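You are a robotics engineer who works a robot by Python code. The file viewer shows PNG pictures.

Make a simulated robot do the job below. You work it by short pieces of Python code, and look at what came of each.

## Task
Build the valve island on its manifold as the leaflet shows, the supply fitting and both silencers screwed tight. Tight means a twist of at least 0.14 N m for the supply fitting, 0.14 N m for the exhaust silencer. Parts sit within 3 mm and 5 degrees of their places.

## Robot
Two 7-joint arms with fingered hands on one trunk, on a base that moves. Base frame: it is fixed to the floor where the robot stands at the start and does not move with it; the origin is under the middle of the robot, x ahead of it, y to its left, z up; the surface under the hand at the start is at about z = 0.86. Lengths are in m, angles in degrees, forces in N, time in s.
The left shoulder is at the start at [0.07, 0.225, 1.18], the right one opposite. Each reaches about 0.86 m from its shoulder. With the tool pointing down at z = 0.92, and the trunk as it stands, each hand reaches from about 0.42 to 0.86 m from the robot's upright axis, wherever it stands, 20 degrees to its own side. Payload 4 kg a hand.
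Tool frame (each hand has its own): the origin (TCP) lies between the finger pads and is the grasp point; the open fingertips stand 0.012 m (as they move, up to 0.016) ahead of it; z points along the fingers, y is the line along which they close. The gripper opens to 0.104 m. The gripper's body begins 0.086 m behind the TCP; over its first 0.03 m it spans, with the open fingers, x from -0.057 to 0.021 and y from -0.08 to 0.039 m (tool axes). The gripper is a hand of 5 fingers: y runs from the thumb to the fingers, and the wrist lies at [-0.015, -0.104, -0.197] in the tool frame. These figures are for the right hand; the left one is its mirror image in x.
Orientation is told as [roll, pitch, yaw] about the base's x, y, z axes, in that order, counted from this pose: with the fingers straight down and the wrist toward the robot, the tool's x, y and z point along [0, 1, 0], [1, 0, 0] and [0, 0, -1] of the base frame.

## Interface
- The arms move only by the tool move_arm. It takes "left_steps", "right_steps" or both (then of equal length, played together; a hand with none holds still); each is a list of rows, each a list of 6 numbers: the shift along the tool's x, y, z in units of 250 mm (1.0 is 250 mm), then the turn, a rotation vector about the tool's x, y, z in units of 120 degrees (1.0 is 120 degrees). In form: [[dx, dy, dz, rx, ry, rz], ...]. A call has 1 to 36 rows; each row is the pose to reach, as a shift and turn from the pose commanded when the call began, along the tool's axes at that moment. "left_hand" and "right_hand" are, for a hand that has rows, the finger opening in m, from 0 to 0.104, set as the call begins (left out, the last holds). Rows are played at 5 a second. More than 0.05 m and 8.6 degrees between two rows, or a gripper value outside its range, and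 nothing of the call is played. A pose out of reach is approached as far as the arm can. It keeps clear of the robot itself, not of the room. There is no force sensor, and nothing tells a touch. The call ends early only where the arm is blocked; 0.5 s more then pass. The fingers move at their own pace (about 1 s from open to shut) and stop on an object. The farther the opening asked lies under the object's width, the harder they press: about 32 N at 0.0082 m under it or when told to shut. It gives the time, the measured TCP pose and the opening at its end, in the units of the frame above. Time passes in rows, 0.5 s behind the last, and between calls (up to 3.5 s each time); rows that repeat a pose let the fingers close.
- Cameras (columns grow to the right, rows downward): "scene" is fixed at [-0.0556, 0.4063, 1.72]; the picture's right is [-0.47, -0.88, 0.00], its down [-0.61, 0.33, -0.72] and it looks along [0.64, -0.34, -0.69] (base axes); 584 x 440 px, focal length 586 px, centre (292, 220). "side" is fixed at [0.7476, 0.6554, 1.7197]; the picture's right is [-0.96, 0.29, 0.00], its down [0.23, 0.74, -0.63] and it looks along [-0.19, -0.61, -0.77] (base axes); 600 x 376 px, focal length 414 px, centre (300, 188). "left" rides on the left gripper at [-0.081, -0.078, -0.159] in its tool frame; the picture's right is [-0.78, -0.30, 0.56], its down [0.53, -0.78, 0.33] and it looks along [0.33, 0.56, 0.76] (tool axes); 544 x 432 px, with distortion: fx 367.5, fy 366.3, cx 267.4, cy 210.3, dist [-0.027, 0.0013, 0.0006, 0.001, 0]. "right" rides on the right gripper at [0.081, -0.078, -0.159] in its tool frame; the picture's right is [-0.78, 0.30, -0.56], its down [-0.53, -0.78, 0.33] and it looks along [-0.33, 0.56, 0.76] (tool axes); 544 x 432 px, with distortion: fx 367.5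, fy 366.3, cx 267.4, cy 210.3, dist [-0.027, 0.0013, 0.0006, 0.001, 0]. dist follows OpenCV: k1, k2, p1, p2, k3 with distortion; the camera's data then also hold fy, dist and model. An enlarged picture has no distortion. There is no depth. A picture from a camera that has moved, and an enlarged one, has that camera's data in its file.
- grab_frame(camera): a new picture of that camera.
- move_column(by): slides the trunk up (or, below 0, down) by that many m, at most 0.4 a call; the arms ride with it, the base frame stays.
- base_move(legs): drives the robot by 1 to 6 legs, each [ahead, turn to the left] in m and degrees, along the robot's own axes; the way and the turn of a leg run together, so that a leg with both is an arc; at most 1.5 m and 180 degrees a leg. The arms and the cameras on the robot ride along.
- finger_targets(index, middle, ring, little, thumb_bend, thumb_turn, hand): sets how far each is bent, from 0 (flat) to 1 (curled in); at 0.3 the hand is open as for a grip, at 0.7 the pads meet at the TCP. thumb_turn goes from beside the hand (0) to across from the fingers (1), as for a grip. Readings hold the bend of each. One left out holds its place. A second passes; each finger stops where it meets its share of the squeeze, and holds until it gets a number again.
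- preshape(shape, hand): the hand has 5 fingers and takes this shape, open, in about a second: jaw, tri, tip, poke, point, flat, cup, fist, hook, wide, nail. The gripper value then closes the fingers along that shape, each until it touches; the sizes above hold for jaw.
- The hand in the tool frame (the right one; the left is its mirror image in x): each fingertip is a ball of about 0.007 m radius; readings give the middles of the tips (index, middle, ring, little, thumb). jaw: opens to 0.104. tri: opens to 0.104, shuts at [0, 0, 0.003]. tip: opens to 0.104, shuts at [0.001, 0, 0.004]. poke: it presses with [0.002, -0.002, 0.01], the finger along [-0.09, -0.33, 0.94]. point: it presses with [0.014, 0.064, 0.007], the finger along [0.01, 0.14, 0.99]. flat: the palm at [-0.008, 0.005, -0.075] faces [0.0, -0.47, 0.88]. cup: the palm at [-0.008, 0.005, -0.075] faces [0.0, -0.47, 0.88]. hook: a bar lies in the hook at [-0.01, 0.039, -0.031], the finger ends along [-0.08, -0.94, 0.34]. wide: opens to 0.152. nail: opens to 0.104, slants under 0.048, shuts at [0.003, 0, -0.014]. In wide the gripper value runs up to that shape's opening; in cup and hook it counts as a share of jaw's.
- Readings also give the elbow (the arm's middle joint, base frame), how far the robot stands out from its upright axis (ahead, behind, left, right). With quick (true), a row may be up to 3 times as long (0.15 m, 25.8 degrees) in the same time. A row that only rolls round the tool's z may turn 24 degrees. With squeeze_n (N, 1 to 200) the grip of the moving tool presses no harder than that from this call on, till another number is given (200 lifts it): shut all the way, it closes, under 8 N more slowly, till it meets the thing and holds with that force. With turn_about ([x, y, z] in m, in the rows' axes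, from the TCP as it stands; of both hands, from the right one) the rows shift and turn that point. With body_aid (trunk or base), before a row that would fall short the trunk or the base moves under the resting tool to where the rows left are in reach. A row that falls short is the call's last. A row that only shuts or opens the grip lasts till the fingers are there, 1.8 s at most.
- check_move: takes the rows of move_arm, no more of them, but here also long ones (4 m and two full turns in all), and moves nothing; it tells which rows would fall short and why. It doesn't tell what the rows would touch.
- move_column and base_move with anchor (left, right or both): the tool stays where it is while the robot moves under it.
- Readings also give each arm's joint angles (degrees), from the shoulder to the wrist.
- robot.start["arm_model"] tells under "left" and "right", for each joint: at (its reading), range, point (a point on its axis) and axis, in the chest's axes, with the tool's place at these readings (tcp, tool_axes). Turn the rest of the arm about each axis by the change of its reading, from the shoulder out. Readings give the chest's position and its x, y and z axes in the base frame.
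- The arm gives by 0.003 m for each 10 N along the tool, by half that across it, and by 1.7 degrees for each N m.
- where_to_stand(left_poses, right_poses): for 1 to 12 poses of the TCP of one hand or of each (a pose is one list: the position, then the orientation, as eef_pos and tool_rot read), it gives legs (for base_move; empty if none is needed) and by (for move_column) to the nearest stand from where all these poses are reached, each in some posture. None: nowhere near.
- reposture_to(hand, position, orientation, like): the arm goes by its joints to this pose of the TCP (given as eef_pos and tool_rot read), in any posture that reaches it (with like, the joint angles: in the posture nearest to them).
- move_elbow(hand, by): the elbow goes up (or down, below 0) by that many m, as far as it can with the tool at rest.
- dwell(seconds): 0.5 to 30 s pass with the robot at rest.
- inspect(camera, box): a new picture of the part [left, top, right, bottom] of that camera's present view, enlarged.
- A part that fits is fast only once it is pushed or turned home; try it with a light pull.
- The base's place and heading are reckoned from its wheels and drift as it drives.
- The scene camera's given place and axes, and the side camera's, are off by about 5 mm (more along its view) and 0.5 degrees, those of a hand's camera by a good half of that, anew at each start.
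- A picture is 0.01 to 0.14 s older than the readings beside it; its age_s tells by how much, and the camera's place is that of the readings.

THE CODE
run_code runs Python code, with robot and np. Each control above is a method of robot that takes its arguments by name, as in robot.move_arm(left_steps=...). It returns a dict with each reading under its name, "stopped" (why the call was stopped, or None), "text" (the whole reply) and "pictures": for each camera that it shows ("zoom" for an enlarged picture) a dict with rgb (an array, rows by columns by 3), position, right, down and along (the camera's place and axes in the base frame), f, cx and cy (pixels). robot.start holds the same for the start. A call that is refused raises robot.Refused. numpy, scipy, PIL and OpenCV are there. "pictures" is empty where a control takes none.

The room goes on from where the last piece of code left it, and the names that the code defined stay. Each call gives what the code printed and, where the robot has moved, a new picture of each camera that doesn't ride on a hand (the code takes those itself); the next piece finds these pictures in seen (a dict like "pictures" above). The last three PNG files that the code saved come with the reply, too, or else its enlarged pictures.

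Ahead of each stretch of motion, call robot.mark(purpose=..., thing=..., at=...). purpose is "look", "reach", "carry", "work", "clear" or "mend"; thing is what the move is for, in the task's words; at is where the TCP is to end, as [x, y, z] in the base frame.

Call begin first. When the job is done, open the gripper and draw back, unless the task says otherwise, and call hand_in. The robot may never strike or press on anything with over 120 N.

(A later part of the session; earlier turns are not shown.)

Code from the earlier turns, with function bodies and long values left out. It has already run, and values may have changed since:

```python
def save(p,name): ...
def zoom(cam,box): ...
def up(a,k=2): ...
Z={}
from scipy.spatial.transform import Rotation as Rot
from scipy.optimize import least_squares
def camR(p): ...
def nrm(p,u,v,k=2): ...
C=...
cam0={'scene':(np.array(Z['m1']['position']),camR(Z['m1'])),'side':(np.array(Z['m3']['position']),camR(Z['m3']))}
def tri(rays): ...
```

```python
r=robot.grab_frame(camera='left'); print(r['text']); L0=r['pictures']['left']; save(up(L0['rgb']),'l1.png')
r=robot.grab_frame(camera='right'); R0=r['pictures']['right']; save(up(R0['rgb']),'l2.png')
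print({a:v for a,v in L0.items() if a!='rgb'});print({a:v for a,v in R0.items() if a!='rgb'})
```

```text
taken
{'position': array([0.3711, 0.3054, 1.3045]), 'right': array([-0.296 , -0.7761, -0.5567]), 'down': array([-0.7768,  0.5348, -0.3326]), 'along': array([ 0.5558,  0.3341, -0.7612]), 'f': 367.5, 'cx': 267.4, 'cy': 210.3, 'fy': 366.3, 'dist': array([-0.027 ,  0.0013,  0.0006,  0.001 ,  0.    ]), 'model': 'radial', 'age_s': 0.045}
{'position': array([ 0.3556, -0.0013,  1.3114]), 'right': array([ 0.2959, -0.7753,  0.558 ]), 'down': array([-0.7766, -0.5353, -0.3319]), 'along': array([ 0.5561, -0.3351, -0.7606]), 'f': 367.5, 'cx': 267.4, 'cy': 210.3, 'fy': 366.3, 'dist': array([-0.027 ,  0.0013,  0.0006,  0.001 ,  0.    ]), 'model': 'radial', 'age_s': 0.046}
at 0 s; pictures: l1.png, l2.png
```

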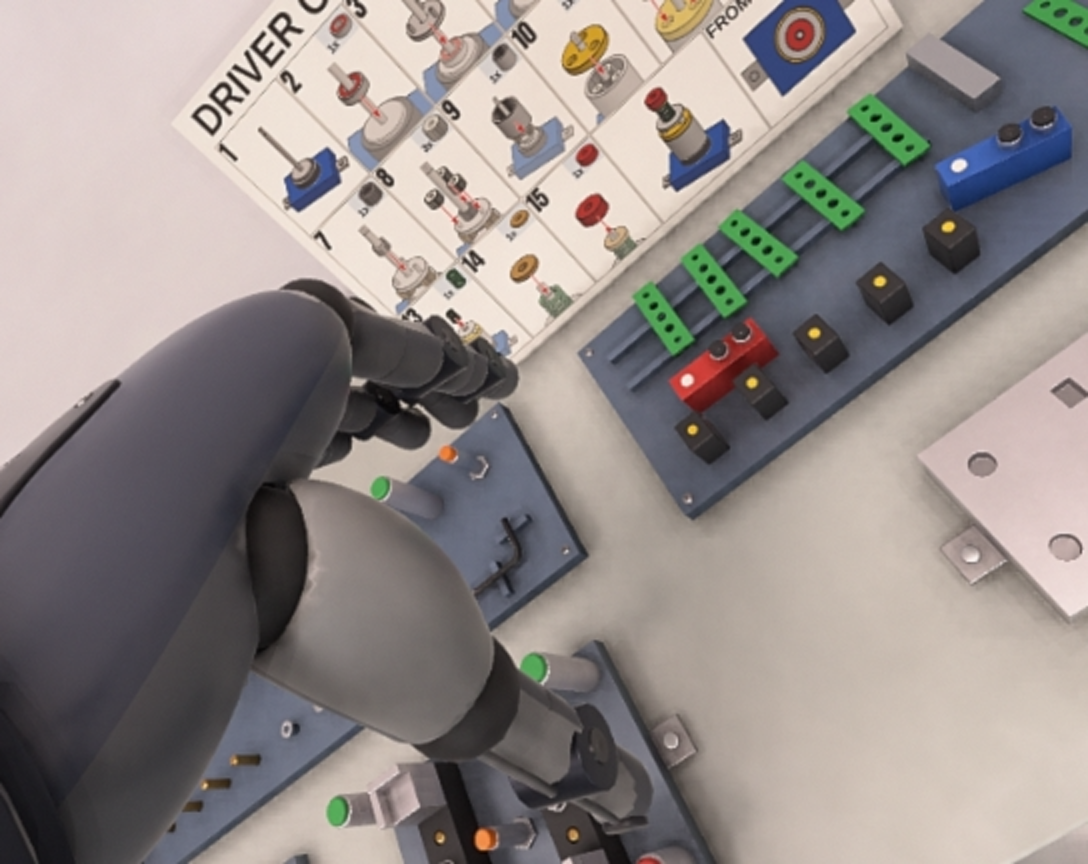

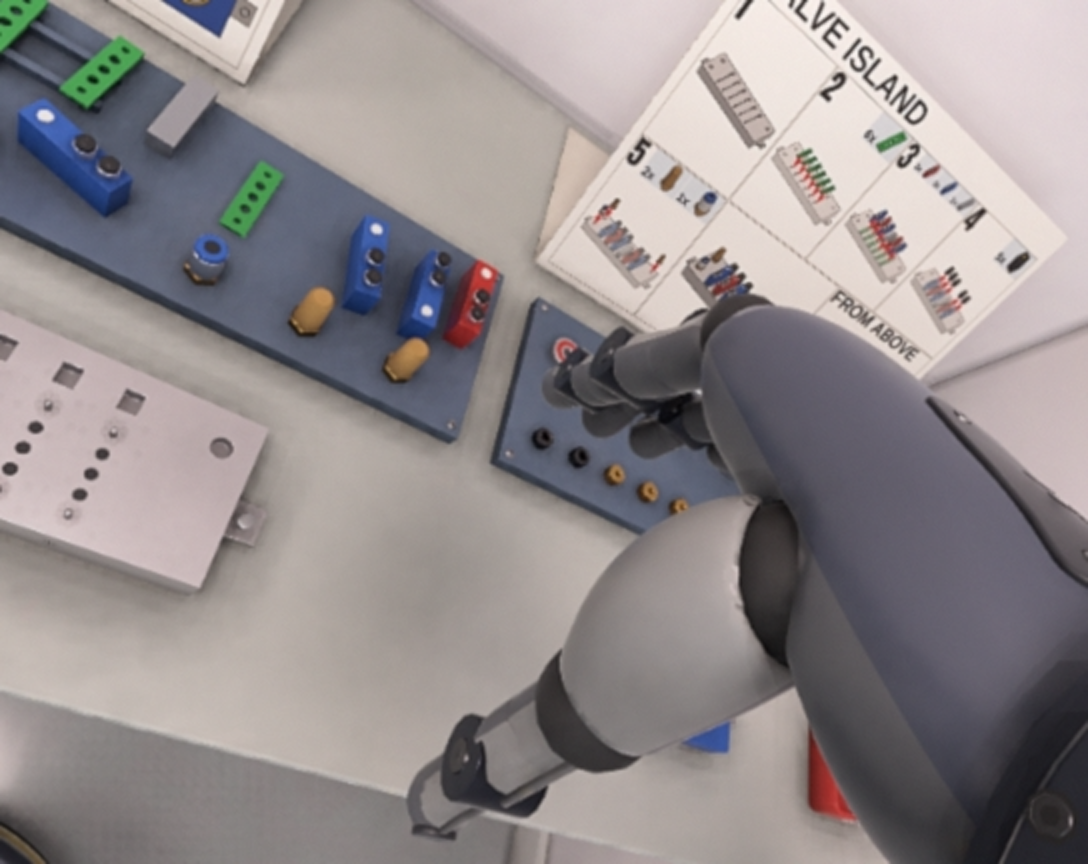

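```python
Z['L1']=zoom('left',[280,100,450,270]); save(up(Z['L1']['rgb']),'l1.png')
Z['L2']=zoom('left',[390,0,544,150]); save(up(Z['L2']['rgb']),'l2.png')
Z['L3']=zoom('left',[420,170,544,320]); save(up(Z['L3']['rgb']),'l3.png')
for k in ['L1','L2','L3']: print({a:v for a,v in Z[k].items() if a!='rgb'},Z[k]['rgb'].shape)
```

```text
{'position': array([0.3711, 0.3054, 1.3045]), 'right': array([-0.296 , -0.7761, -0.5567]), 'down': array([-0.7768,  0.5348, -0.3326]), 'along': array([ 0.5558,  0.3341, -0.7612]), 'f': 930.5, 'cx': 22.9, 'cy': 282.6, 'age_s': 0.045} (435, 544, 3)
{'position': array([0.3711, 0.3054, 1.3045]), 'right': array([-0.296 , -0.7761, -0.5567]), 'down': array([-0.7768,  0.5348, -0.3326]), 'along': array([ 0.5558,  0.3341, -0.7612]), 'f': 1028.2, 'cx': -257.2, 'cy': 605.0, 'age_s': 0.045} (435, 544, 3)
{'position': array([0.3711, 0.3054, 1.3045]), 'right': array([-0.296 , -0.7761, -0.5567]), 'down': array([-0.7768,  0.5348, -0.3326]), 'along': array([ 0.5558,  0.3341, -0.7612]), 'f': 1046.4, 'cx': -271.4, 'cy': 117.2, 'age_s': 0.045} (435, 544, 3)
at 0 s; pictures: l1.png, l2.png, l3.png
```

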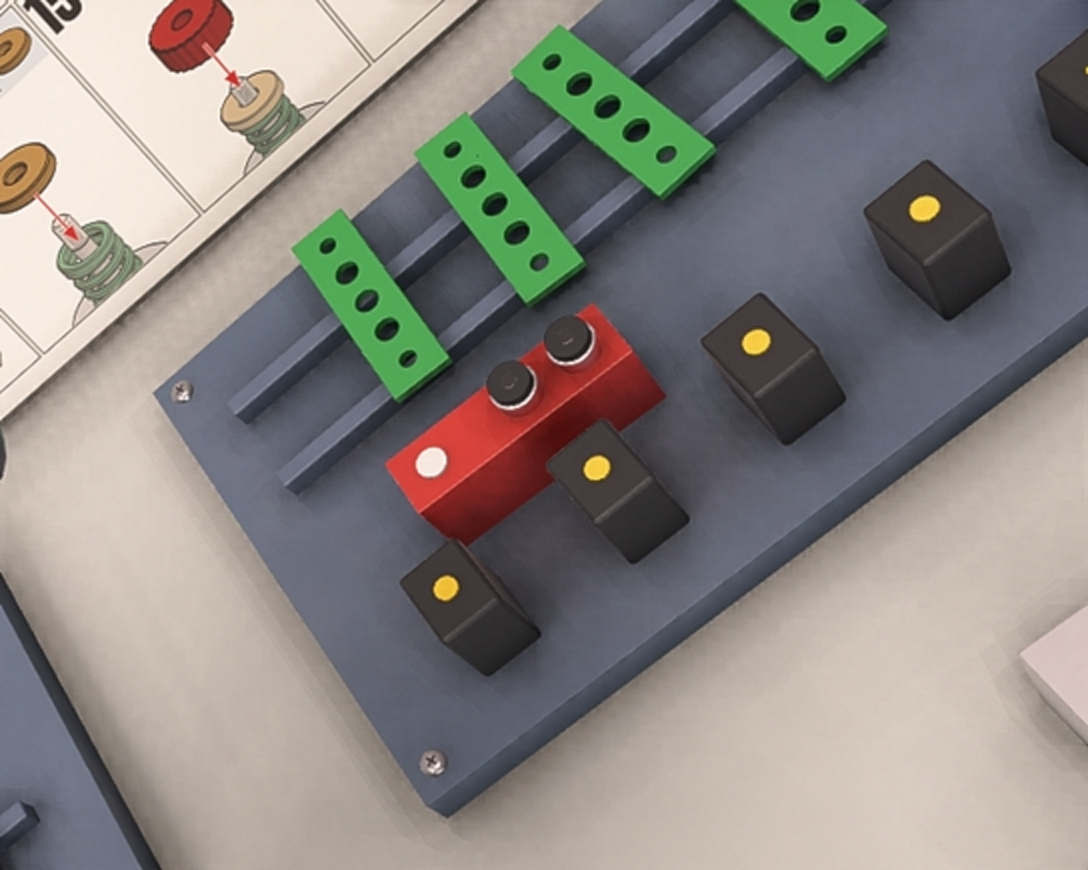

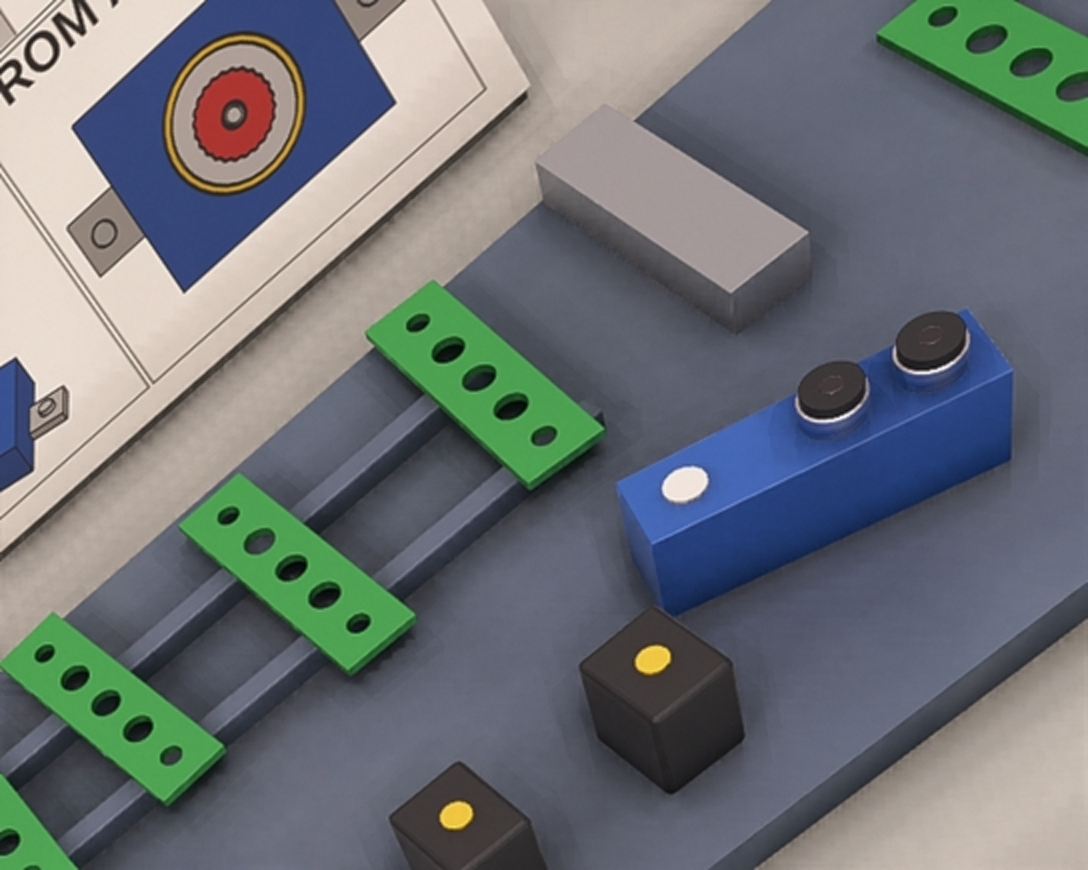

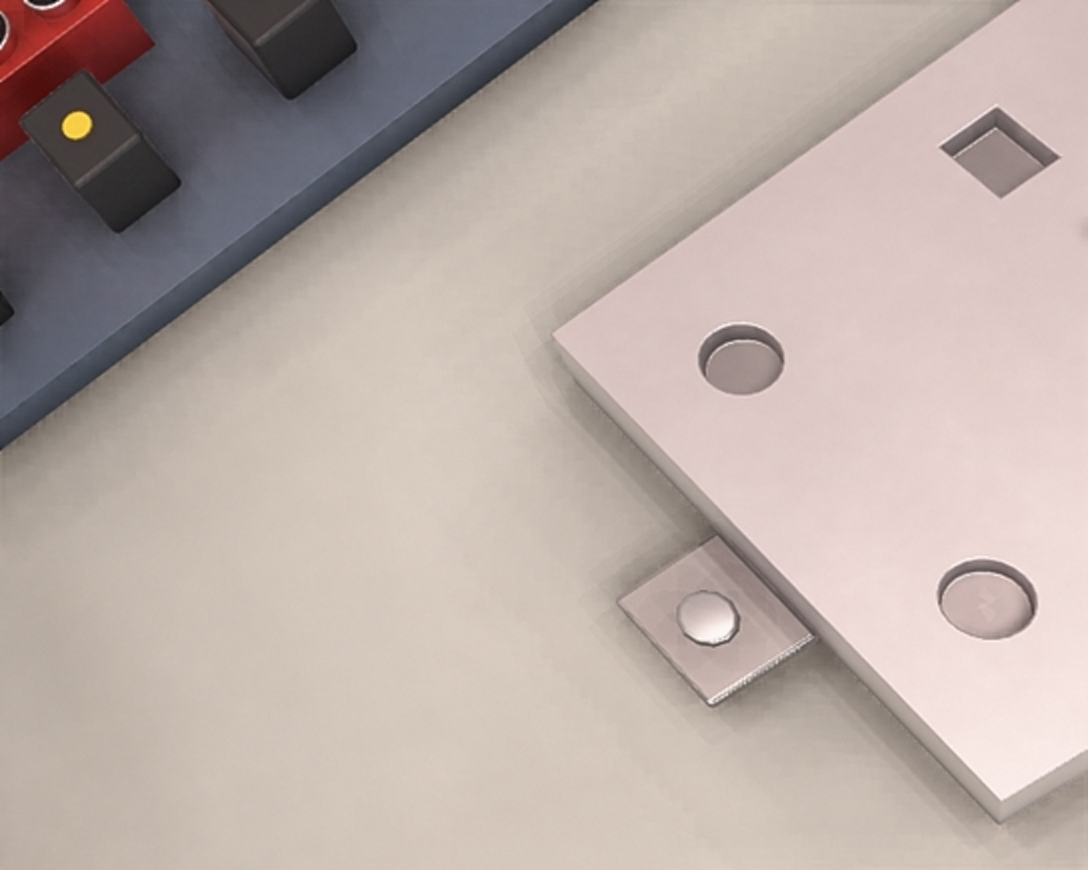

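```python
Z['R1']=zoom('right',[0,0,170,150]); save(up(Z['R1']['rgb']),'l1.png')
Z['R2']=zoom('right',[130,90,290,240]); save(up(Z['R2']['rgb']),'l2.png')
Z['R3']=zoom('right',[0,160,160,300]); save(up(Z['R3']['rgb']),'l3.png')
for k in ['R1','R2','R3']: print({a:v for a,v in Z[k].items() if a!='rgb'},Z[k]['rgb'].shape)
```

```text
{'position': array([ 0.3556, -0.0013,  1.3114]), 'right': array([ 0.2959, -0.7753,  0.558 ]), 'down': array([-0.7766, -0.5353, -0.3319]), 'along': array([ 0.5561, -0.3351, -0.7606]), 'f': 1025.0, 'cx': 791.4, 'cy': 604.5, 'age_s': 0.046} (435, 544, 3)
{'position': array([ 0.3556, -0.0013,  1.3114]), 'right': array([ 0.2959, -0.7753,  0.558 ]), 'down': array([-0.7766, -0.5353, -0.3319]), 'along': array([ 0.5561, -0.3351, -0.7606]), 'f': 1055.1, 'cx': 438.4, 'cy': 349.3, 'age_s': 0.046} (435, 544, 3)
{'position': array([ 0.3556, -0.0013,  1.3114]), 'right': array([ 0.2959, -0.7753,  0.558 ]), 'down': array([-0.7766, -0.5353, -0.3319]), 'along': array([ 0.5561, -0.3351, -0.7606]), 'f': 1119.1, 'cx': 850.6, 'cy': 156.6, 'age_s': 0.046} (435, 544, 3)
at 0 s; pictures: l1.png, l2.png, l3.png
```

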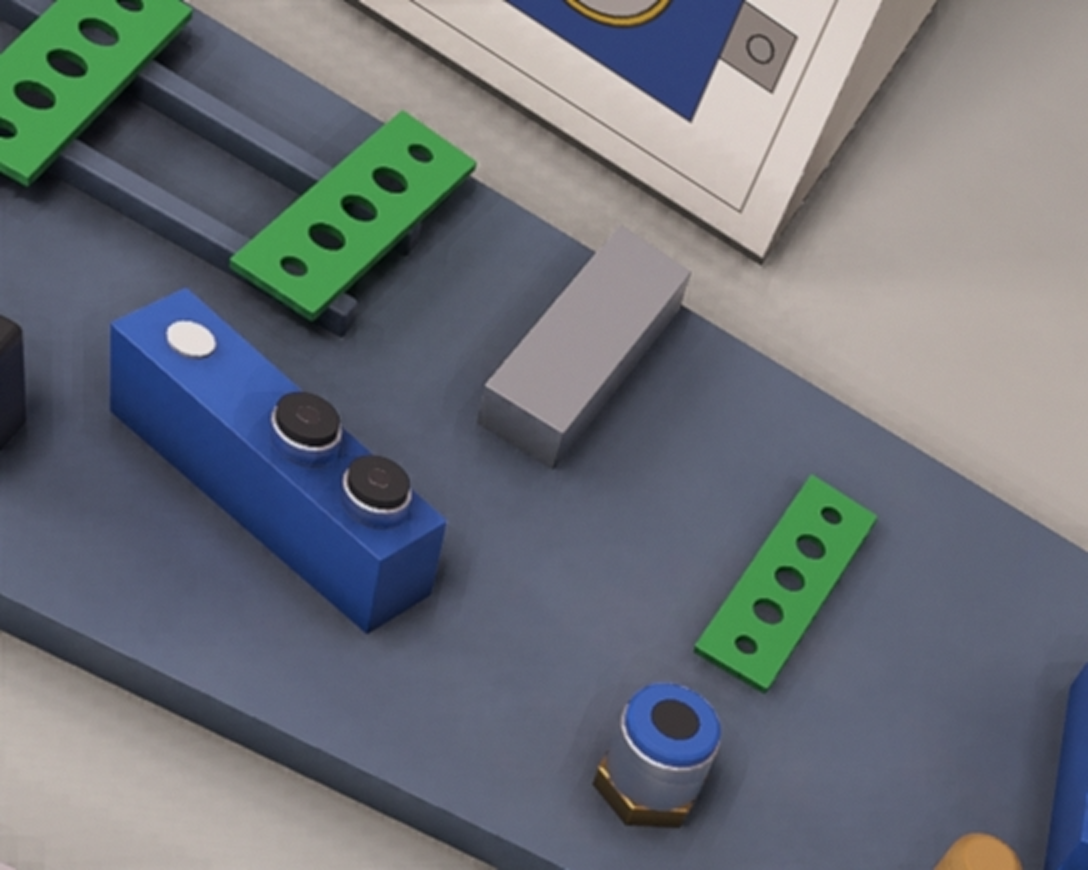

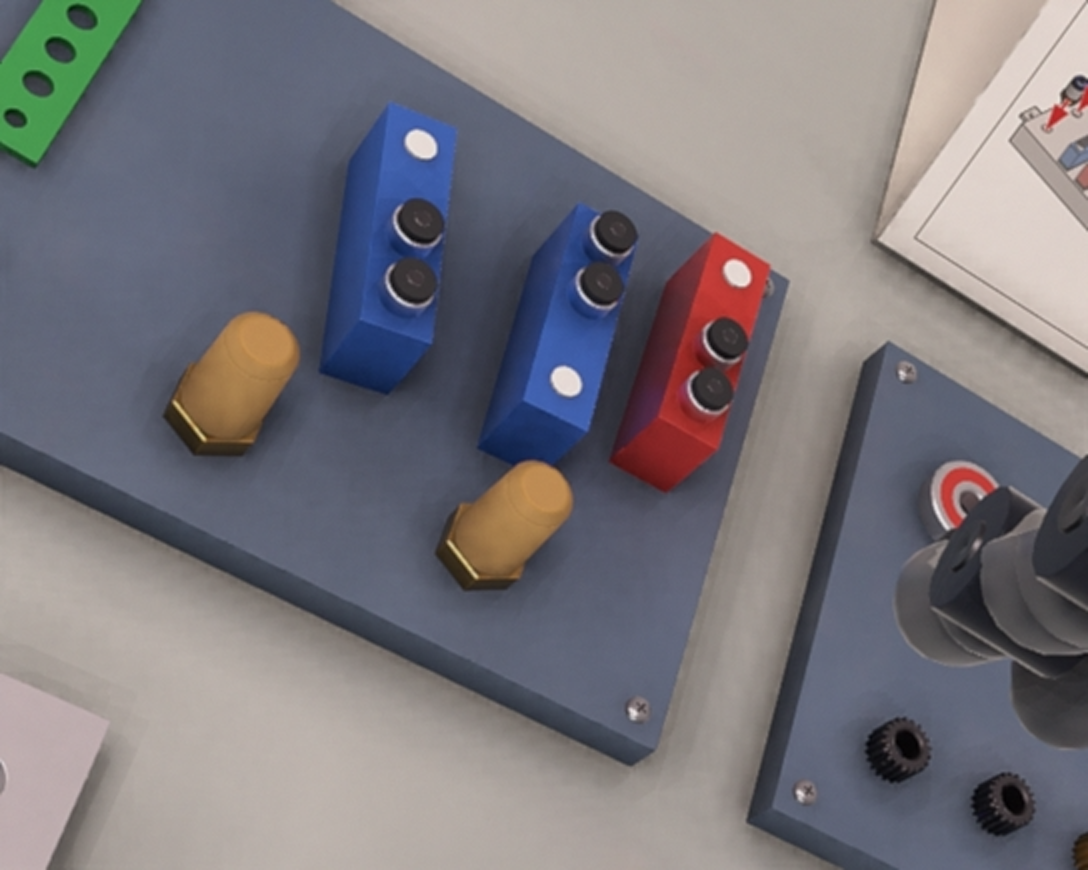

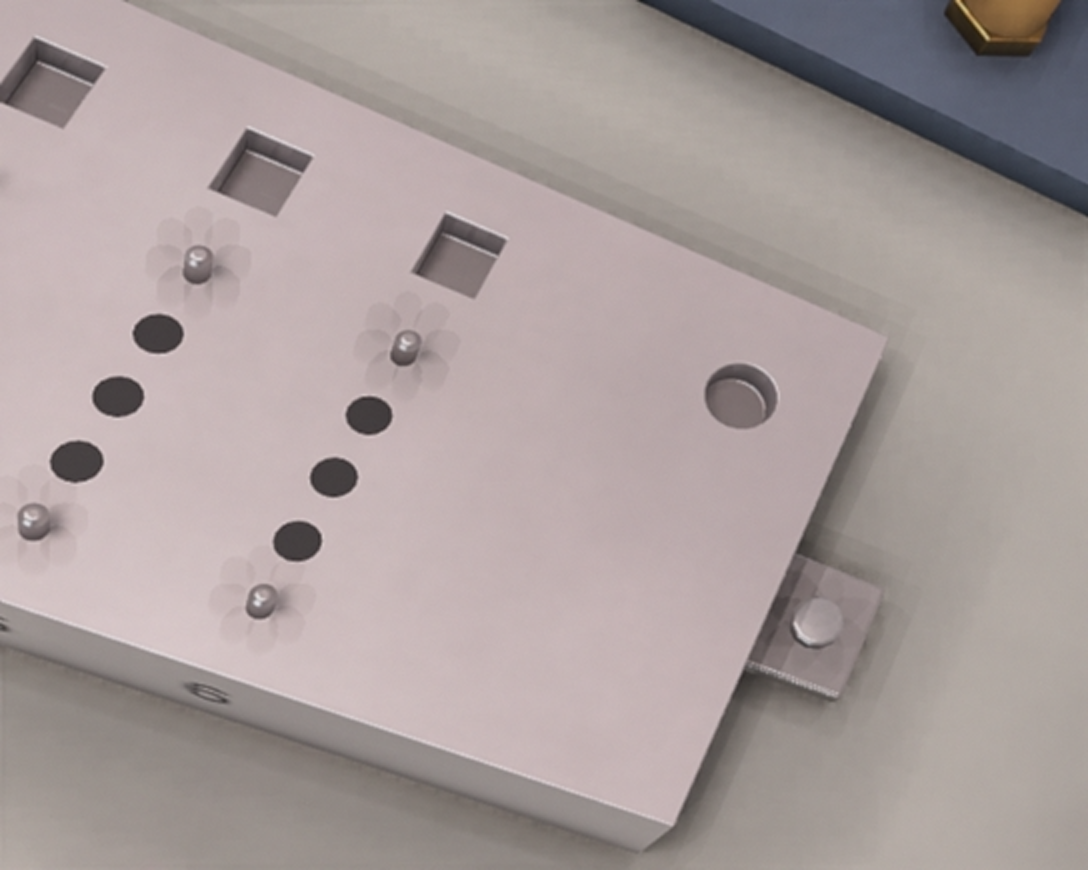

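```python
for k in Z:
    Z[k]['cam']={'m1':'scene','m2':'scene','m3':'side'}.get(k) or {'t':'scene','s':'side','L':'left','R':'right'}[k[0]]
OBS=[]
for c in C:
    OBS.append((c[0],c[1],c[2],c[3]));OBS.append((c[0],c[4],c[5],c[6]))
OBS+=[('g1far','s3',408,637),('g1near','s3',605,559),('coil1','s3',947,496),('redL_dot','s3',791,495),('trayscrewL','s3',1080,635),
('g1far','L1',327,246),('g1near','L1',408,359),('g2far','L1',452,150),('g2near','L1',539,262),('g3far','L1',551,62),('g3near','L1',666,154),('g4near','L1',836,35),
('coil1','L1',446,588),('coil2','L1',597,468),('coil3','L1',756,342),('coil4','L1',924,208),('redL_dot','L1',431,462),('redL_f1','L1',568,336),('redL_f2','L1',510,382),('trayscrewL','L1',433,762),
('g4far','L2',228,516),('g5far','L2',417,322),('g5near','L2',544,435),('g6far','L2',942,16),('g6mid','L2',1031,62),('blue0_dot','L2',685,484),('coil5','L2',653,659),('blue0_f1','L2',930,335),('blue0_f2','L2',831,385),
('blank_a','L2',536,163),('blank_b','L2',604,104),('blank_c','L2',809,233),('blank_d','L2',733,292),
('holeL_far','L3',741,358),('holeL_near','L3',987,598),('mcLfar','L3',553,335),('mcLnear','L3',1001,799),('mcLnear','m1',336,825),
('g5far','R1',420,153),('g5near','R1',293,266),('blue0_dot','R1',191,339),('blue0_f1','R1',378,478),('blue0_f2','R1',307,414),('g6far','R1',831,515),('g6mid','R1',790,578),('g6near','R1',746,644),('fit_top','R1',675,719),
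('blank_a','R1',622,226),('blank_b','R1',690,274),('blank_c','R1',559,432),('blank_d','R1',484,386),
('blue1_dot','R2',421,144),('blue2_dot','R2',566,381),('redR_dot','R2',737,273),('blue1_f2','R2',421,218),('blue1_f1','R2',412,278),('blue2_f1','R2',615,230),('blue2_f2','R2',601,282),('redR_f2','R2',727,337),('redR_f1','R2',711,388),
('sil1_top','R2',267,343),('sil2_top','R2',543,490),('trayscrew','R2',638,709),('traycorner','R2',656,747),('tray2screw','R2',906,371),
('holeR','R3',741,395),('mcRfar','R3',886,340),('mcRnear','R3',673,824),('p6a','R3',369,415),('p6b','R3',334,477),('p6c','R3',297,541),('p5a','R3',158,333),('p5b','R3',118,396),('p5c','R3',77,461)]
OBS=[o for o in OBS if o[0]!='mcLfar' or o[1]!='m3']+[('mcLfar','m3',634,682)]
CAMS=['scene','side','left','right']
SIG={'scene':(0.005,0.5),'side':(0.005,0.5),'left':(0.003,0.3),'right':(0.003,0.3)}
CORR={c:np.zeros(6) for c in CAMS}
def campose(p,corr=None):
    c=(corr or CORR)[p['cam']]; R=camR(p)
    return np.array(p['position'])+R@c[:3], R@Rot.from_rotvec(c[3:]).as_matrix()
def ray(p,u,v,k=2):
    o,R=campose(p); return o,R@np.array([*nrm(p,u,v,k),1])
def onz(p,u,v,z,k=2):
    o,d=ray(p,u,v,k); return o+d*(z-o[2])/d[2]
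def proj(p,X,k=2,corr=None):
    o,R=campose(p,corr); q=(np.asarray(X)-o)@R
    return np.stack([(q[...,0]/q[...,2]*p['f']+p['cx'])*k-.5,(q[...,1]/q[...,2]*p['f']+p['cy'])*k-.5],-1)
FLAT=[[f'p{i}{s}' for i in range(1,7) for s in 'abc'],['holeL_far','holeL_near','holeR','mcLfar','mcRfar','mcRnear','mcLnear'],
 ['redR_dot','blue2_dot','blue1_dot','blue0_dot','redL_dot'],[f'coil{i}' for i in range(1,6)],[f'g{i}{s}' for i in range(1,6) for s in('far','near')],['trayscrew','trayscrewL']]
def BA(OBS,verbose=True):
    global CORR,P
    names=sorted({o[0] for o in OBS}); idx={n:i for i,n in enumerate(names)}
    X0=np.array([tri([ray(Z[o[1]],o[2],o[3]) for o in OBS if o[0]==n])[0] for n in names])
    pics=sorted({o[1] for o in OBS})
    G={k:(np.array([idx[o[0]] for o in OBS if o[1]==k]),np.array([o[2:4] for o in OBS if o[1]==k],float)) for k in pics}
    def res(x):
        corr={c:x[6*i:6*i+6] for i,c in enumerate(CAMS)}; X=x[24:].reshape(-1,3); r=[]
        for k in pics: r.append(((proj(Z[k],X[G[k][0]],2,corr)-G[k][1])/1.2).ravel())
        for c in CAMS:
            s=SIG[c]; r.append(corr[c]/np.array([s[0],s[0],s[0]*1.5]+[np.radians(s[1])]*3))
        for F in FLAT:
            z=X[[idx[n] for n in F if n in idx],2]; r.append((z-z.mean())/0.0002)
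        return np.concatenate(r)
    s=least_squares(res,np.concatenate([CORR[c] for c in CAMS]+[X0.ravel()]),loss='soft_l1',x_scale=1e-3)
    CORR={c:s.x[6*i:6*i+6] for i,c in enumerate(CAMS)}; P=dict(zip(names,s.x[24:].reshape(-1,3)))
    cov=np.linalg.inv(s.jac.T@s.jac)
    if verbose:
        for c in CAMS: print(c,CORR[c][:3]*1000,np.degrees(CORR[c][3:]))
        e=[(np.linalg.norm(proj(Z[o[1]],P[o[0]])-o[2:4]),o[0],o[1]) for o in OBS]; e.sort(reverse=True); print(np.median([a[0] for a in e]),e[:8])
        i=24+3*idx['p3b']; print('sd',np.sqrt(np.diag(cov)[i:i+3])*1000)
BA(OBS)
for n in P: print(n,P[n])
```

```text
scene [-1.1543  3.1736 -1.8135] [ 0.4966  0.0416 -0.1223]
side [-0.294   2.2679  0.1591] [-0.4025 -0.267   0.05  ]
left [ 3.5918 -0.0773 -1.0801] [-0.1491  0.2517 -0.0793]
right [ 0.8924 -2.5406 -2.6424] [-0.095  -0.1402  0.264 ]
0.45585185391006644 [(np.float64(3.510438227734506), 'traycorner', 'R2'), (np.float64(2.756401547133378), 'mcLfar', 'm3'), (np.float64(2.4821482546818605), 'blank_a', 'R1'), (np.float64(2.2798085017917904), 'mcLfar', 'm1'), (np.float64(2.2156080728226133), 'mcRfar', 'm2'), (np.float64(2.1589967342985754), 'redR_c3', 's1'), (np.float64(2.0350844556088155), 'traycorner', 's1'), (np.float64(1.742992674958665), 'redR_c1', 's1')]
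sd [2.9407 2.7214 4.9628]
blank_a [0.748  0.1421 0.8862]
blank_b [0.7496 0.1246 0.8864]
blank_c [0.6855 0.1199 0.8868]
blank_d [0.6842 0.137  0.8869]
blue0_dot [0.6399 0.1739 0.902 ]
blue0_f1 [0.6314 0.1307 0.9103]
blue0_f2 [0.6347 0.1474 0.9102]
blue1_dot [ 0.7172 -0.0136  0.902 ]
blue1_f1 [ 0.6753 -0.0282  0.9101]
blue1_f2 [ 0.6917 -0.0226  0.9098]
blue2_dot [ 0.6826 -0.0723  0.902 ]
blue2_f1 [ 0.7256 -0.0638  0.9103]
blue2_f2 [ 0.709  -0.0672  0.91  ]
coil1 [0.5848 0.3792 0.9039]
coil2 [0.5908 0.3345 0.9039]
coil3 [0.5966 0.2898 0.9039]
coil4 [0.6025 0.2451 0.9039]
coil5 [0.6084 0.2003 0.9039]
fit_top [0.6268 0.0611 0.903 ]
g1far [0.709  0.3673 0.884 ]
g1near [0.661  0.3632 0.8839]
g2far [0.7112 0.3244 0.8839]
g2near [0.6631 0.3212 0.884 ]
g3far [0.716  0.2902 0.884 ]
g3near [0.6689 0.2805 0.884 ]
g4far [0.7177 0.2388 0.884 ]
g4near [0.67   0.2325 0.8839]
g5far [0.7319 0.1816 0.8839]
g5near [0.6837 0.1801 0.8839]
g6far [0.7215 0.0677 0.8758]
g6mid [0.6977 0.0656 0.8757]
g6near [0.6738 0.0638 0.8756]
holeL_far [0.4887 0.2603 0.89  ]
holeL_near [0.4368 0.2535 0.89  ]
holeR [ 0.5239 -0.0082  0.89  ]
mcLfar [0.5082 0.283  0.8898]
mcLnear [0.4098 0.2699 0.89  ]
mcRfar [ 0.5485 -0.0248  0.89  ]
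mcRnear [ 0.4501 -0.0377  0.8899]
p1a [0.4665 0.2044 0.8907]
p1b [0.4545 0.2028 0.8907]
p1c [0.4426 0.2013 0.8907]
p2a [0.4708 0.1715 0.8907]
p2b [0.4589 0.1701 0.8907]
p2c [0.4468 0.1687 0.8907]
p3a [0.4751 0.1388 0.8907]
p3b [0.4631 0.1373 0.8907]
p3c [0.4512 0.1357 0.8907]
p4a [0.4793 0.1061 0.8907]
p4b [0.4674 0.1045 0.8907]
p4c [0.4554 0.103  0.8907]
p5a [0.4836 0.0733 0.8907]
p5b [0.4716 0.0717 0.8907]
p5c [0.4598 0.0701 0.8907]
p6a [0.4879 0.0404 0.8907]
p6b [0.476  0.0388 0.8907]
p6c [0.4641 0.0373 0.8907]
redL_dot [0.6183 0.368  0.9021]
redL_f1 [0.6225 0.3238 0.9096]
redL_f2 [0.6206 0.3411 0.9099]
redR_c1 [ 0.7552 -0.0889  0.8996]
redR_c2 [ 0.7568 -0.1061  0.9006]
redR_c3 [ 0.6935 -0.1141  0.9009]
redR_c4 [ 0.6912 -0.0966  0.9011]
redR_dot [ 0.7461 -0.0987  0.902 ]
redR_f1 [ 0.7021 -0.1043  0.9099]
redR_f2 [ 0.7189 -0.1021  0.91  ]
sil1_top [ 0.6359 -0.0088  0.9114]
sil2_top [ 0.6448 -0.0778  0.9118]
tray2screw [ 0.7819 -0.1645  0.8739]
traycorner [ 0.6254 -0.1411  0.8723]
trayscrew [ 0.632  -0.1325  0.8737]
trayscrewL [0.561  0.4085 0.8738]
at 0 s; pictures: none, as the robot has not moved
```

```python
def Zm(name,cam,box):
    p=zoom(cam,box); p['cam']=cam; Z[name]=p; return p
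save(up(Zm('h1','side',[380,190,500,290])['rgb']),'l1.png')
save(up(Zm('h2','scene',[385,115,495,235])['rgb']),'l2.png')
save(up(Zm('h3','side',[295,10,385,90])['rgb']),'l3.png')
```

```text
at 0 s; pictures: l1.png, l2.png, l3.png
```

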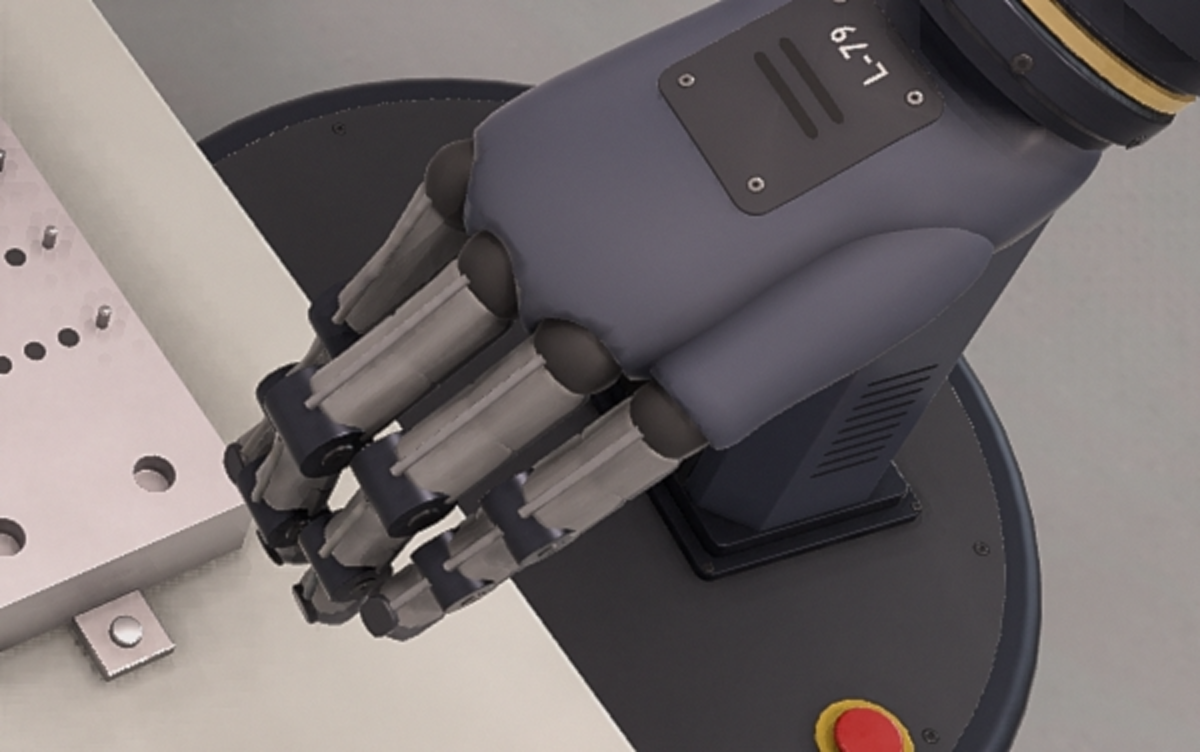

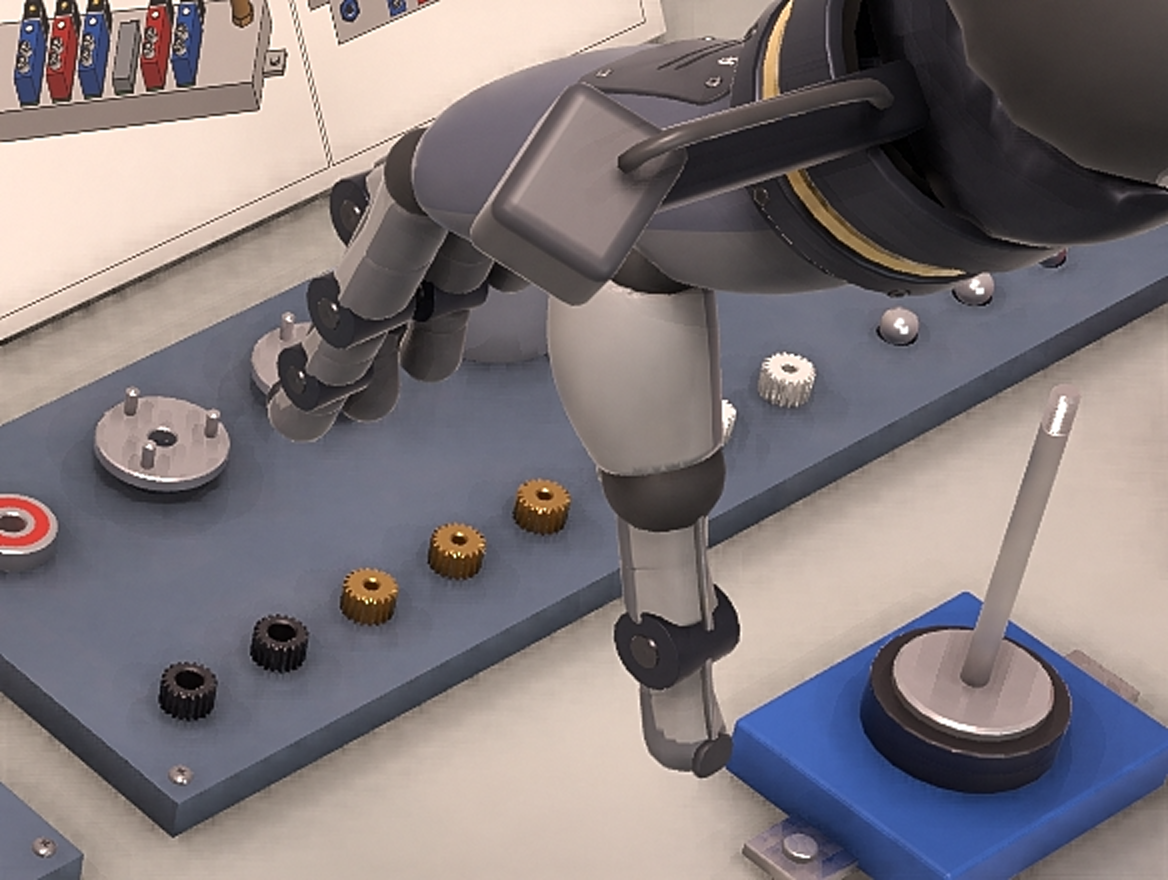

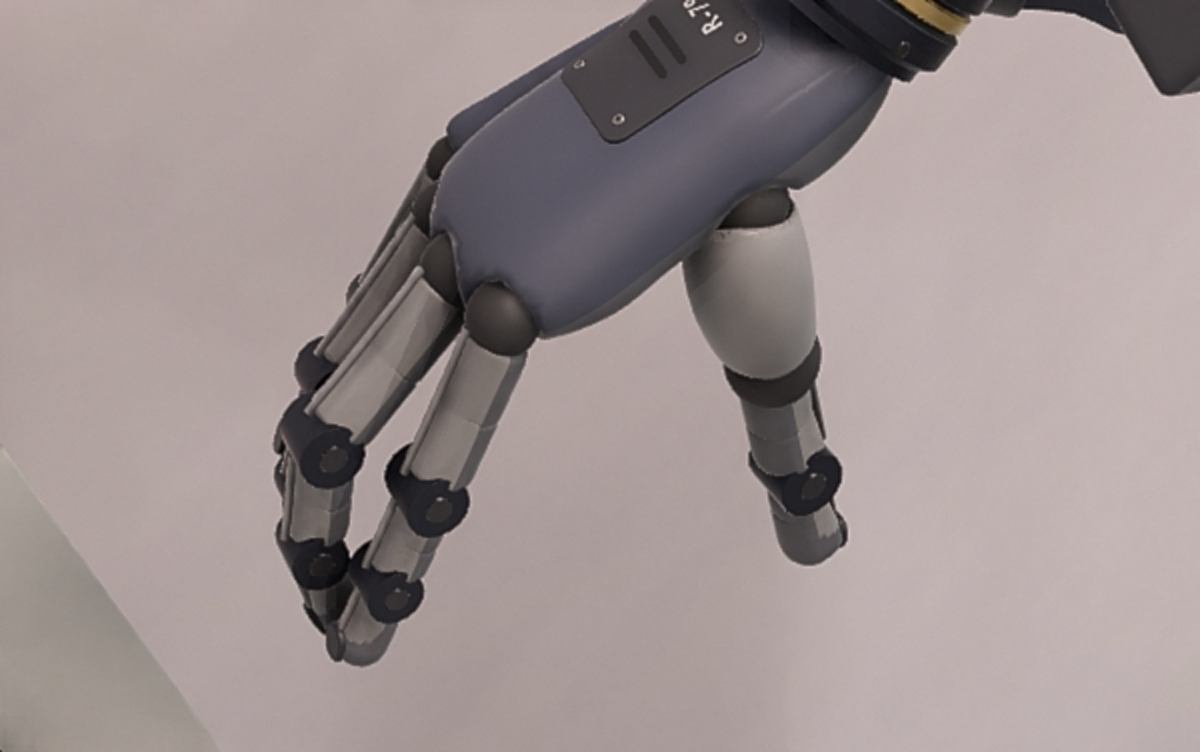

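```python
def T(*obs):
    return tri([ray(Z[o[0]],o[1],o[2]) for o in obs])
def vert(p,u,v,xy):  # height on the vertical through xy
    o,d=ray(p,u,v); t=np.dot(np.array(xy[:2])-o[:2],d[:2])/np.dot(d[:2],d[:2]); return (o+t*d)[2]
ports=np.array([P[f'p{i}b'] for i in range(1,7)])
A=np.polyfit(np.arange(6),ports[:,:2],1); print('pitch',A[0],np.linalg.norm(A[0]),np.degrees(np.arctan2(A[0][0],-A[0][1])))
ey=-np.append(A[0],0)/np.linalg.norm(A[0]); ex=np.array([ey[1],-ey[0],0]); O=np.append(A[1],0.89)
def loc(X): return np.array([(X-O)@ex,(X-O)@ey,X[2]-O[2]])*1000
for n in ['holeL_far','holeL_near','holeR','mcLfar','mcLnear','mcRfar','mcRnear','p1a','p1c']: print(n,loc(P[n]))
print('pin bases',loc(onz(Z['m1'],517,349,.89)),loc(onz(Z['m1'],670,548,.89)))
b=onz(Z['m1'],517,349,.89); print('pin top sphere centre',vert(Z['m1'],515,324,b)-.89)
print('pin dia',np.linalg.norm(onz(Z['m1'],505,340,.893)-onz(Z['m1'],528,340,.893)))
for uv in [(407,260),(460,226),(498,274),(445,306)]: print('sock',loc(onz(Z['m1'],*uv,.89)))
b=onz(Z['m1'],460,226,.89); print('sock depth',vert(Z['m1'],461,260,b)-.89)
print('hole dia',np.linalg.norm(onz(Z['m1'],164,431,.89)-onz(Z['m1'],240,431,.89)),'depth',vert(Z['m1'],202,460,P['holeL_far'])-.89)
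b=onz(Z['m2'],1057,431,.89); print('manifold bottom',vert(Z['m2'],1041,537,b))
print('tray bottom',vert(Z['t3'],1062,582,P['traycorner']))
g=[onz(Z['t2'],*uv,.8757) for uv in [(474,299),(553,265),(719,464),(641,498)]]; print('gasket',[np.linalg.norm(g[i]-g[i-1]) for i in range(4)], vert(Z['t2'],642,505,g[3]))
print('g small hole',np.linalg.norm(onz(Z['t2'],645,454,.8757)-onz(Z['t2'],672,454,.8757)))
print('blank bottom',vert(Z['t2'],289,554,P['blank_d']),'valve bottom',vert(Z['t3'],707,399,P['redR_c4']))
c=[onz(Z['t1'],*uv,.903) for uv in [(636,497),(702,461),(750,519),(682,555)]]; print('coil',[np.linalg.norm(c[i]-c[i-1]) for i in range(4)],np.mean(c,0),P['coil4'],c)
print('leaflet corner',T(('L2',529,93),('R1',763,259),('t2',146,229)))
print('leaf top corner', tri([ray(dict(robot.start['pictures']['scene'],cam='scene'),173,88,1),ray(dict(robot.start['pictures']['side'],cam='side'),115,207,1)]))
```

```text
pitch [ 0.0043 -0.0328] 0.03308232052977709 7.432933278569906
holeL_far [41.2357 52.4929  0.0123]
holeL_near [-11.0218  52.5127   0.0192]
holeR [  41.4647 -218.2565    0.0279]
mcLfar [63.5119 72.479  -0.1849]
mcLnear [-35.7637  72.2412  -0.0185]
mcRfar [  63.7213 -237.9127   -0.0129]
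mcRnear [ -35.5638 -238.0165   -0.0819]
p1a [12.0066 -0.0429  0.6503]
p1c [-12.1078  -0.0475   0.6577]
pin bases [24.374  -0.1561  0.    ] [-23.9061   0.0439  -0.    ]
pin top sphere centre 0.007402657898044174
pin dia 0.003957748884295806
sock [51.1132  5.6842  0.    ]
sock [51.8815 -5.676   0.    ]
sock [39.4371 -5.7414  0.    ]
sock [39.0924  5.3181  0.    ]
sock depth -0.01005393144529021
hole dia 0.012943464014644093 depth -0.008381318549304795
manifold bottom 0.8584077571723457
tray bottom 0.8584524871141647
gasket [np.float64(0.06394642764237476), np.float64(0.018022886896934202), np.float64(0.06420706979257548), np.float64(0.017271794715089356)] 0.8737461934094771
g small hole 0.0051943495189033925
blank bottom 0.874119819053041 valve bottom 0.8736219443213428
coil [np.float64(0.0203021122889315), np.float64(0.01699167410015946), np.float64(0.020714146465228917), np.float64(0.017153030794491347)] [0.6017 0.2451 0.903 ] [0.6025 0.2451 0.9039] [array([0.6104, 0.2551, 0.903 ]), array([0.6132, 0.2383, 0.903 ]), array([0.5928, 0.235 , 0.903 ]), array([0.5904, 0.252 , 0.903 ])]
leaflet corner (array([0.7912, 0.122 , 0.8614]), np.float64(0.000600701786723246))
leaf top corner (array([0.9388, 0.1408, 1.1203]), np.float64(0.00024799016158690484))
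at 0 s; pictures: none, as the robot has not moved
```

```python
AM=robot.start['arm_model']
R0T=np.array([[0,1,0],[1,0,0],[0,0,-1]],float).T
def rpy2R(rpy): return Rot.from_euler('xyz',rpy,degrees=True).as_matrix()@R0T
def R2rpy(R): return Rot.from_matrix(R@R0T.T).as_euler('xyz',degrees=True)
def rotm(a,t):
    K=np.array([[0,-a[2],a[1]],[a[2],0,-a[0]],[-a[1],a[0],0]]); return np.eye(3)+np.sin(t)*K+(1-np.cos(t))*K@K
def FK(h,q,chest=np.array([0.0008,0.0008,1.1794])):
    m=AM[h]; R=np.eye(3); t=chest.copy(); pts=[];axs=[]
    for i in range(7):
        a=np.array(m['axis'][i]);a=a/np.linalg.norm(a); p=np.array(m['point'][i]); Ri=rotm(a,np.radians(q[i]-m['at'][i]))
        pts.append(R@p+t); axs.append(R@a)
        t=R@(p-Ri@p)+t; R=R@Ri
    return R@np.array(m['tcp'])+t, R@np.array(m['tool_axes']).T, np.array(pts),np.array(axs)
def IK(h,pos,R,q0=None,dz=0,dx=0,w=0.02):
    rg=np.array(AM[h]['range']); q0=np.array(AM[h]['at'] if q0 is None else q0,float); ch=np.array([0.0008+dx,0.0008,1.1794+dz])
    mid=rg.mean(1);half=(rg[:,1]-rg[:,0])/2
    def f(q):
        p,Rr,_,_=FK(h,q,ch)
        return np.concatenate([(p-pos)*1000,Rot.from_matrix(Rr@R.T).as_rotvec()*200,w*20*((q-mid)/half)**3])
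    s=least_squares(f,np.clip(q0,rg[:,0]+.1,rg[:,1]-.1),bounds=(rg[:,0],rg[:,1]),max_nfev=60)
    return s.x,np.linalg.norm(s.fun[:6]),np.min(half-abs(s.x-mid))
print('leaflet edge',onz(Z['L1'],0,425,.86),onz(Z['L1'],480,0,.86))
for dz in [0,0.1]:
  for h,nm,pos in [('left','st1',[.4545,.203,.9]),('left','st5',[.472,.072,.9]),('right','st3',[.463,.137,.9]),('right','st6',[.476,.039,.9]),('left','fit',[.437,.2535,.91]),('left','g1',[.685,.365,.883]),('right','redR',[.72,-.1,.89]),('right','holeR',[.524,-.008,.91])]:
    out=[]
    for sg in (1,-1):
        q=None
        for yaw in range(0 if sg>0 else -20,sg*181,sg*20):
            q,e,mg=IK(h,np.array(pos),rpy2R([0,0,yaw]),q,dz)
            if e>1: break
            out.append((yaw,int(mg)))
    print(dz,h,nm,sorted(out))
```

```text
leaflet edge [0.7469 0.4921 0.86  ] [0.7716 0.2958 0.86  ]
0 left st1 [(-180, 14), (-160, 18), (-140, 25), (-120, 32), (-100, 41), (-80, 33), (-60, 25), (-40, 18), (-20, 13), (0, 10), (20, 11), (40, 15), (60, 15), (80, 8)]
0 left st5 [(-180, 14), (-160, 20), (-140, 28), (-120, 37), (-100, 44), (-80, 36), (-60, 28), (-40, 22), (-20, 19), (0, 20), (20, 22), (40, 19), (60, 17), (80, 5), (100, 0)]
0 right st3 [(-60, 0), (-40, 5), (-20, 11), (0, 18), (20, 25), (40, 31), (60, 34), (80, 34), (100, 31), (120, 26), (140, 19), (160, 10), (180, 0)]
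0 right st6 [(-100, 0), (-80, 8), (-60, 15), (-40, 17), (-20, 16), (0, 28), (20, 31), (40, 31), (60, 36), (80, 43), (100, 45), (120, 39), (140, 30), (160, 20), (180, 12)]
0 left fit [(-180, 13), (-160, 17), (-140, 22), (-120, 30), (-100, 39), (-80, 32), (-60, 24), (-40, 17), (-20, 11), (0, 7), (20, 7), (40, 9), (60, 12), (80, 12), (100, 0)]
0 left g1 [(-60, 26), (-40, 48), (-20, 50), (0, 48), (20, 41), (40, 32), (60, 24), (80, 18), (100, 16)]
0 right redR [(-60, 18), (-40, 29), (-20, 36), (0, 40), (20, 43), (40, 42), (60, 36)]
0 right holeR [(-120, 0), (-100, 5), (-80, 14), (-60, 17), (-40, 21), (-20, 21), (0, 30), (20, 34), (40, 37), (60, 42), (80, 50), (100, 44), (120, 34), (140, 24), (160, 14), (180, 6)]
0.1 left st1 [(-180, 19), (-160, 23), (-140, 29), (-120, 37), (-100, 46), (-80, 41), (-60, 33), (-40, 26), (-20, 21), (0, 19), (20, 20), (40, 11), (60, 11), (80, 10), (100, 0)]
0.1 left st5 [(-180, 18), (-160, 24), (-140, 32), (-120, 40), (-100, 49), (-80, 43), (-60, 36), (-40, 30), (-20, 27), (0, 28), (20, 18), (40, 13), (60, 13), (80, 6)]
0.1 right st3 [(-60, 0), (-40, 6), (-20, 13), (0, 20), (20, 26), (40, 30), (60, 32), (80, 32), (100, 29), (120, 23), (140, 15), (160, 4)]
0.1 right st6 [(-100, 0), (-80, 9), (-60, 10), (-40, 11), (-20, 16), (0, 26), (20, 38), (40, 39), (60, 43), (80, 46), (100, 43), (120, 38), (140, 31), (160, 23), (180, 15)]
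0.1 left fit [(-180, 18), (-160, 22), (-140, 28), (-120, 35), (-100, 44), (-80, 39), (-60, 31), (-40, 24), (-20, 19), (0, 15), (20, 15), (40, 14), (60, 7), (80, 8), (100, 0)]
0.1 left g1 [(-40, 35), (-20, 51), (0, 59), (20, 54), (40, 43), (60, 34), (80, 27)]
0.1 right redR [(-40, 23), (-20, 32), (0, 36), (20, 38), (40, 37), (60, 11)]
0.1 right holeR [(-100, 6), (-80, 12), (-60, 15), (-40, 14), (-20, 18), (0, 32), (20, 41), (40, 43), (60, 49), (80, 49), (100, 45), (120, 38), (140, 27), (160, 18), (180, 10)]
at 0 s; pictures: none, as the robot has not moved
```

```python
from scipy.spatial.transform import Slerp
LAST=robot.start
CMD={h:(np.array(LAST[h+'_eef_pos']),rpy2R(LAST[h+'_tool_rot'])) for h in('left','right')}
def meas(h,r=None):
    r=r or LAST; return np.array(r[h+'_eef_pos']),rpy2R(r[h+'_tool_rot'])
def tips(h,r=None):
    r=r or LAST; p,R=meas(h,r); return p+np.array(r[h+'_fingertips'])@R.T
def status(h):
    r=LAST; print(h,'t',r['t'],'stopped',r['stopped'],'pos',r[h+'_eef_pos'],'rot',r[h+'_tool_rot'],'err mm',(meas(h)[0]-CMD[h][0])*1000,'gap',r[h+'_finger_gap'],'q',r[h+'_joint angles']); print('  tips',r[h+'_fingertips'])
def Ry(yaw,tilt=0,pitch=0):  # tilt about the pinch line (tool y), pitch about tool x
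    return rpy2R([0,0,yaw])@Rot.from_euler('yx',[tilt,pitch],degrees=True).as_matrix()
def plan(h,wps,v=0.04,w=7.5,acc=0.016,vend=0.006,blend=0.03,start=None,vstart=None):
    """wps: list of (pos,R); returns a list of poses, one a row, on a path with rounded corners"""
    p0,R0=start or CMD[h]
    Ps=[np.array(p0)]+[np.array(a[0],float) for a in wps]; Rs=[R0]+[a[1] for a in wps]
    k=v/np.radians(w)
    L=[max(np.linalg.norm(Ps[i+1]-Ps[i]),k*Rot.from_matrix(Rs[i].T@Rs[i+1]).magnitude(),1e-6) for i in range(len(wps))]
    S=np.concatenate([[0],np.cumsum(L)]); sl=Slerp(S,Rot.from_matrix(np.array(Rs))); Pa=np.array(Ps)
    lin=lambda s:np.array([np.interp(s,S,Pa[:,j]) for j in range(3)])
    def at(s):
        for i in range(1,len(S)-1):
            b=min(blend,L[i-1]*.45,L[i]*.45)
            if abs(s-S[i])<b:
                t=(s-S[i]+b)/(2*b); return (1-t)**2*lin(S[i]-b)+2*t*(1-t)*Pa[i]+t*t*lin(S[i]+b)
        return lin(s)
    ss=np.linspace(0,S[-1],600); vs=vstart or min(v,0.008)
    vel=np.minimum(v,np.minimum(np.sqrt(vs**2+2*acc*ss),np.sqrt(min(vend,v)**2+2*acc*.6*(S[-1]-ss))))
    tt=np.concatenate([[0],np.cumsum(np.diff(ss)/((vel[1:]+vel[:-1])/2))]); n=max(1,int(np.ceil(tt[-1])))
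    out=[]
    for t in np.linspace(0,tt[-1],n+1)[1:]:
        s=min(np.interp(t,tt,ss),S[-1]); out.append((at(s),sl(s).as_matrix()))
    return out
def rows(h,poses):
    p0,R0=CMD[h]
    return [[float(x) for x in np.concatenate([R0.T@(p-p0)/.25,np.degrees(Rot.from_matrix(R0.T@R).as_rotvec())/120])] for p,R in poses]
def play(h,poses,grip=None,**kw):
    global LAST
    a={h+'_steps':rows(h,poses)}
    if grip is not None: a[h+'_hand']=float(grip)
    LAST=robot.move_arm(**a,**kw); CMD[h]=poses[-1]
    if LAST['stopped'] or 'short' in LAST['text']: print('!!',LAST['text'])
    return LAST
def check(h,poses): return robot.check_move(**{h+'_steps':rows(h,poses)})['text']
def mark(p,t,at): robot.mark(purpose=p,thing=t,at=[float(x) for x in at])
g1c=(P['g1far']+P['g1near'])/2
mark('reach','gasket',g1c)
LAST=robot.preshape(shape='tip',hand='left'); print(LAST['text'])
save(up(Zm('h1','side',[380,190,500,290])['rgb']),'l1.png')
save(up(robot.grab_frame(camera='left')['pictures']['left']['rgb']),'l2.png')
```

```text
t: 0.9
left_eef_pos: [0.4474, 0.3861, 1.1444]
left_tool_rot: [0.0, 0.0, -0.1]
left_finger_gap: 0.1035
left_shape: tip
left_bend: [0.31, 0.9, 0.92, 0.92, 0.3, 0.97]
left_fingertips: [[-0.0005, 0.0577, 0.0024], [0.0092, -0.0045, -0.0419], [0.026, -0.0084, -0.0495], [0.0362, -0.0092, -0.0558], [-0.0005, -0.0596, 0.0017]]
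left_joint angles: [51.4, 72.9, -10.6, 118.2, 77.2, -101.5, 30.6]
left_elbow: [0.1631, 0.5384, 1.1331]
right_eef_pos: [0.4341, -0.0815, 1.1519]
right_tool_rot: [0.1, 0.0, 0.0]
right_finger_gap: 0.1035
right_shape: jaw
right_bend: [0.3, 0.3, 0.3, 0.3, 0.3, 0.97]
right_fingertips: [[0.0056, 0.0578, 0.0024], [-0.0115, 0.059, 0.0036], [-0.0278, 0.059, 0.0002], [-0.0428, 0.0567, -0.0195], [-0.0003, -0.0591, 0.0019]]
right_joint angles: [95.2, 30.0, -59.5, 124.2, 73.1, -115.2, 83.0]
right_elbow: [0.3615, -0.373, 1.2184]
trunk travel left (down, up): [-0.675, 0.265]
robot x, y, heading: [0.0022, -0.0005, 0.0]
stands out: [0.515, 0.27, 0.616, 0.45]
chest position: [0.0007, 0.0007, 1.1794]
chest axes: [[1.0, 0.0, -0.0001], [0.0, 1.0, -0.0001], [0.0001, 0.0001, 1.0]]
at 1 s; pictures: scene, side, l1.png, l2.png
```

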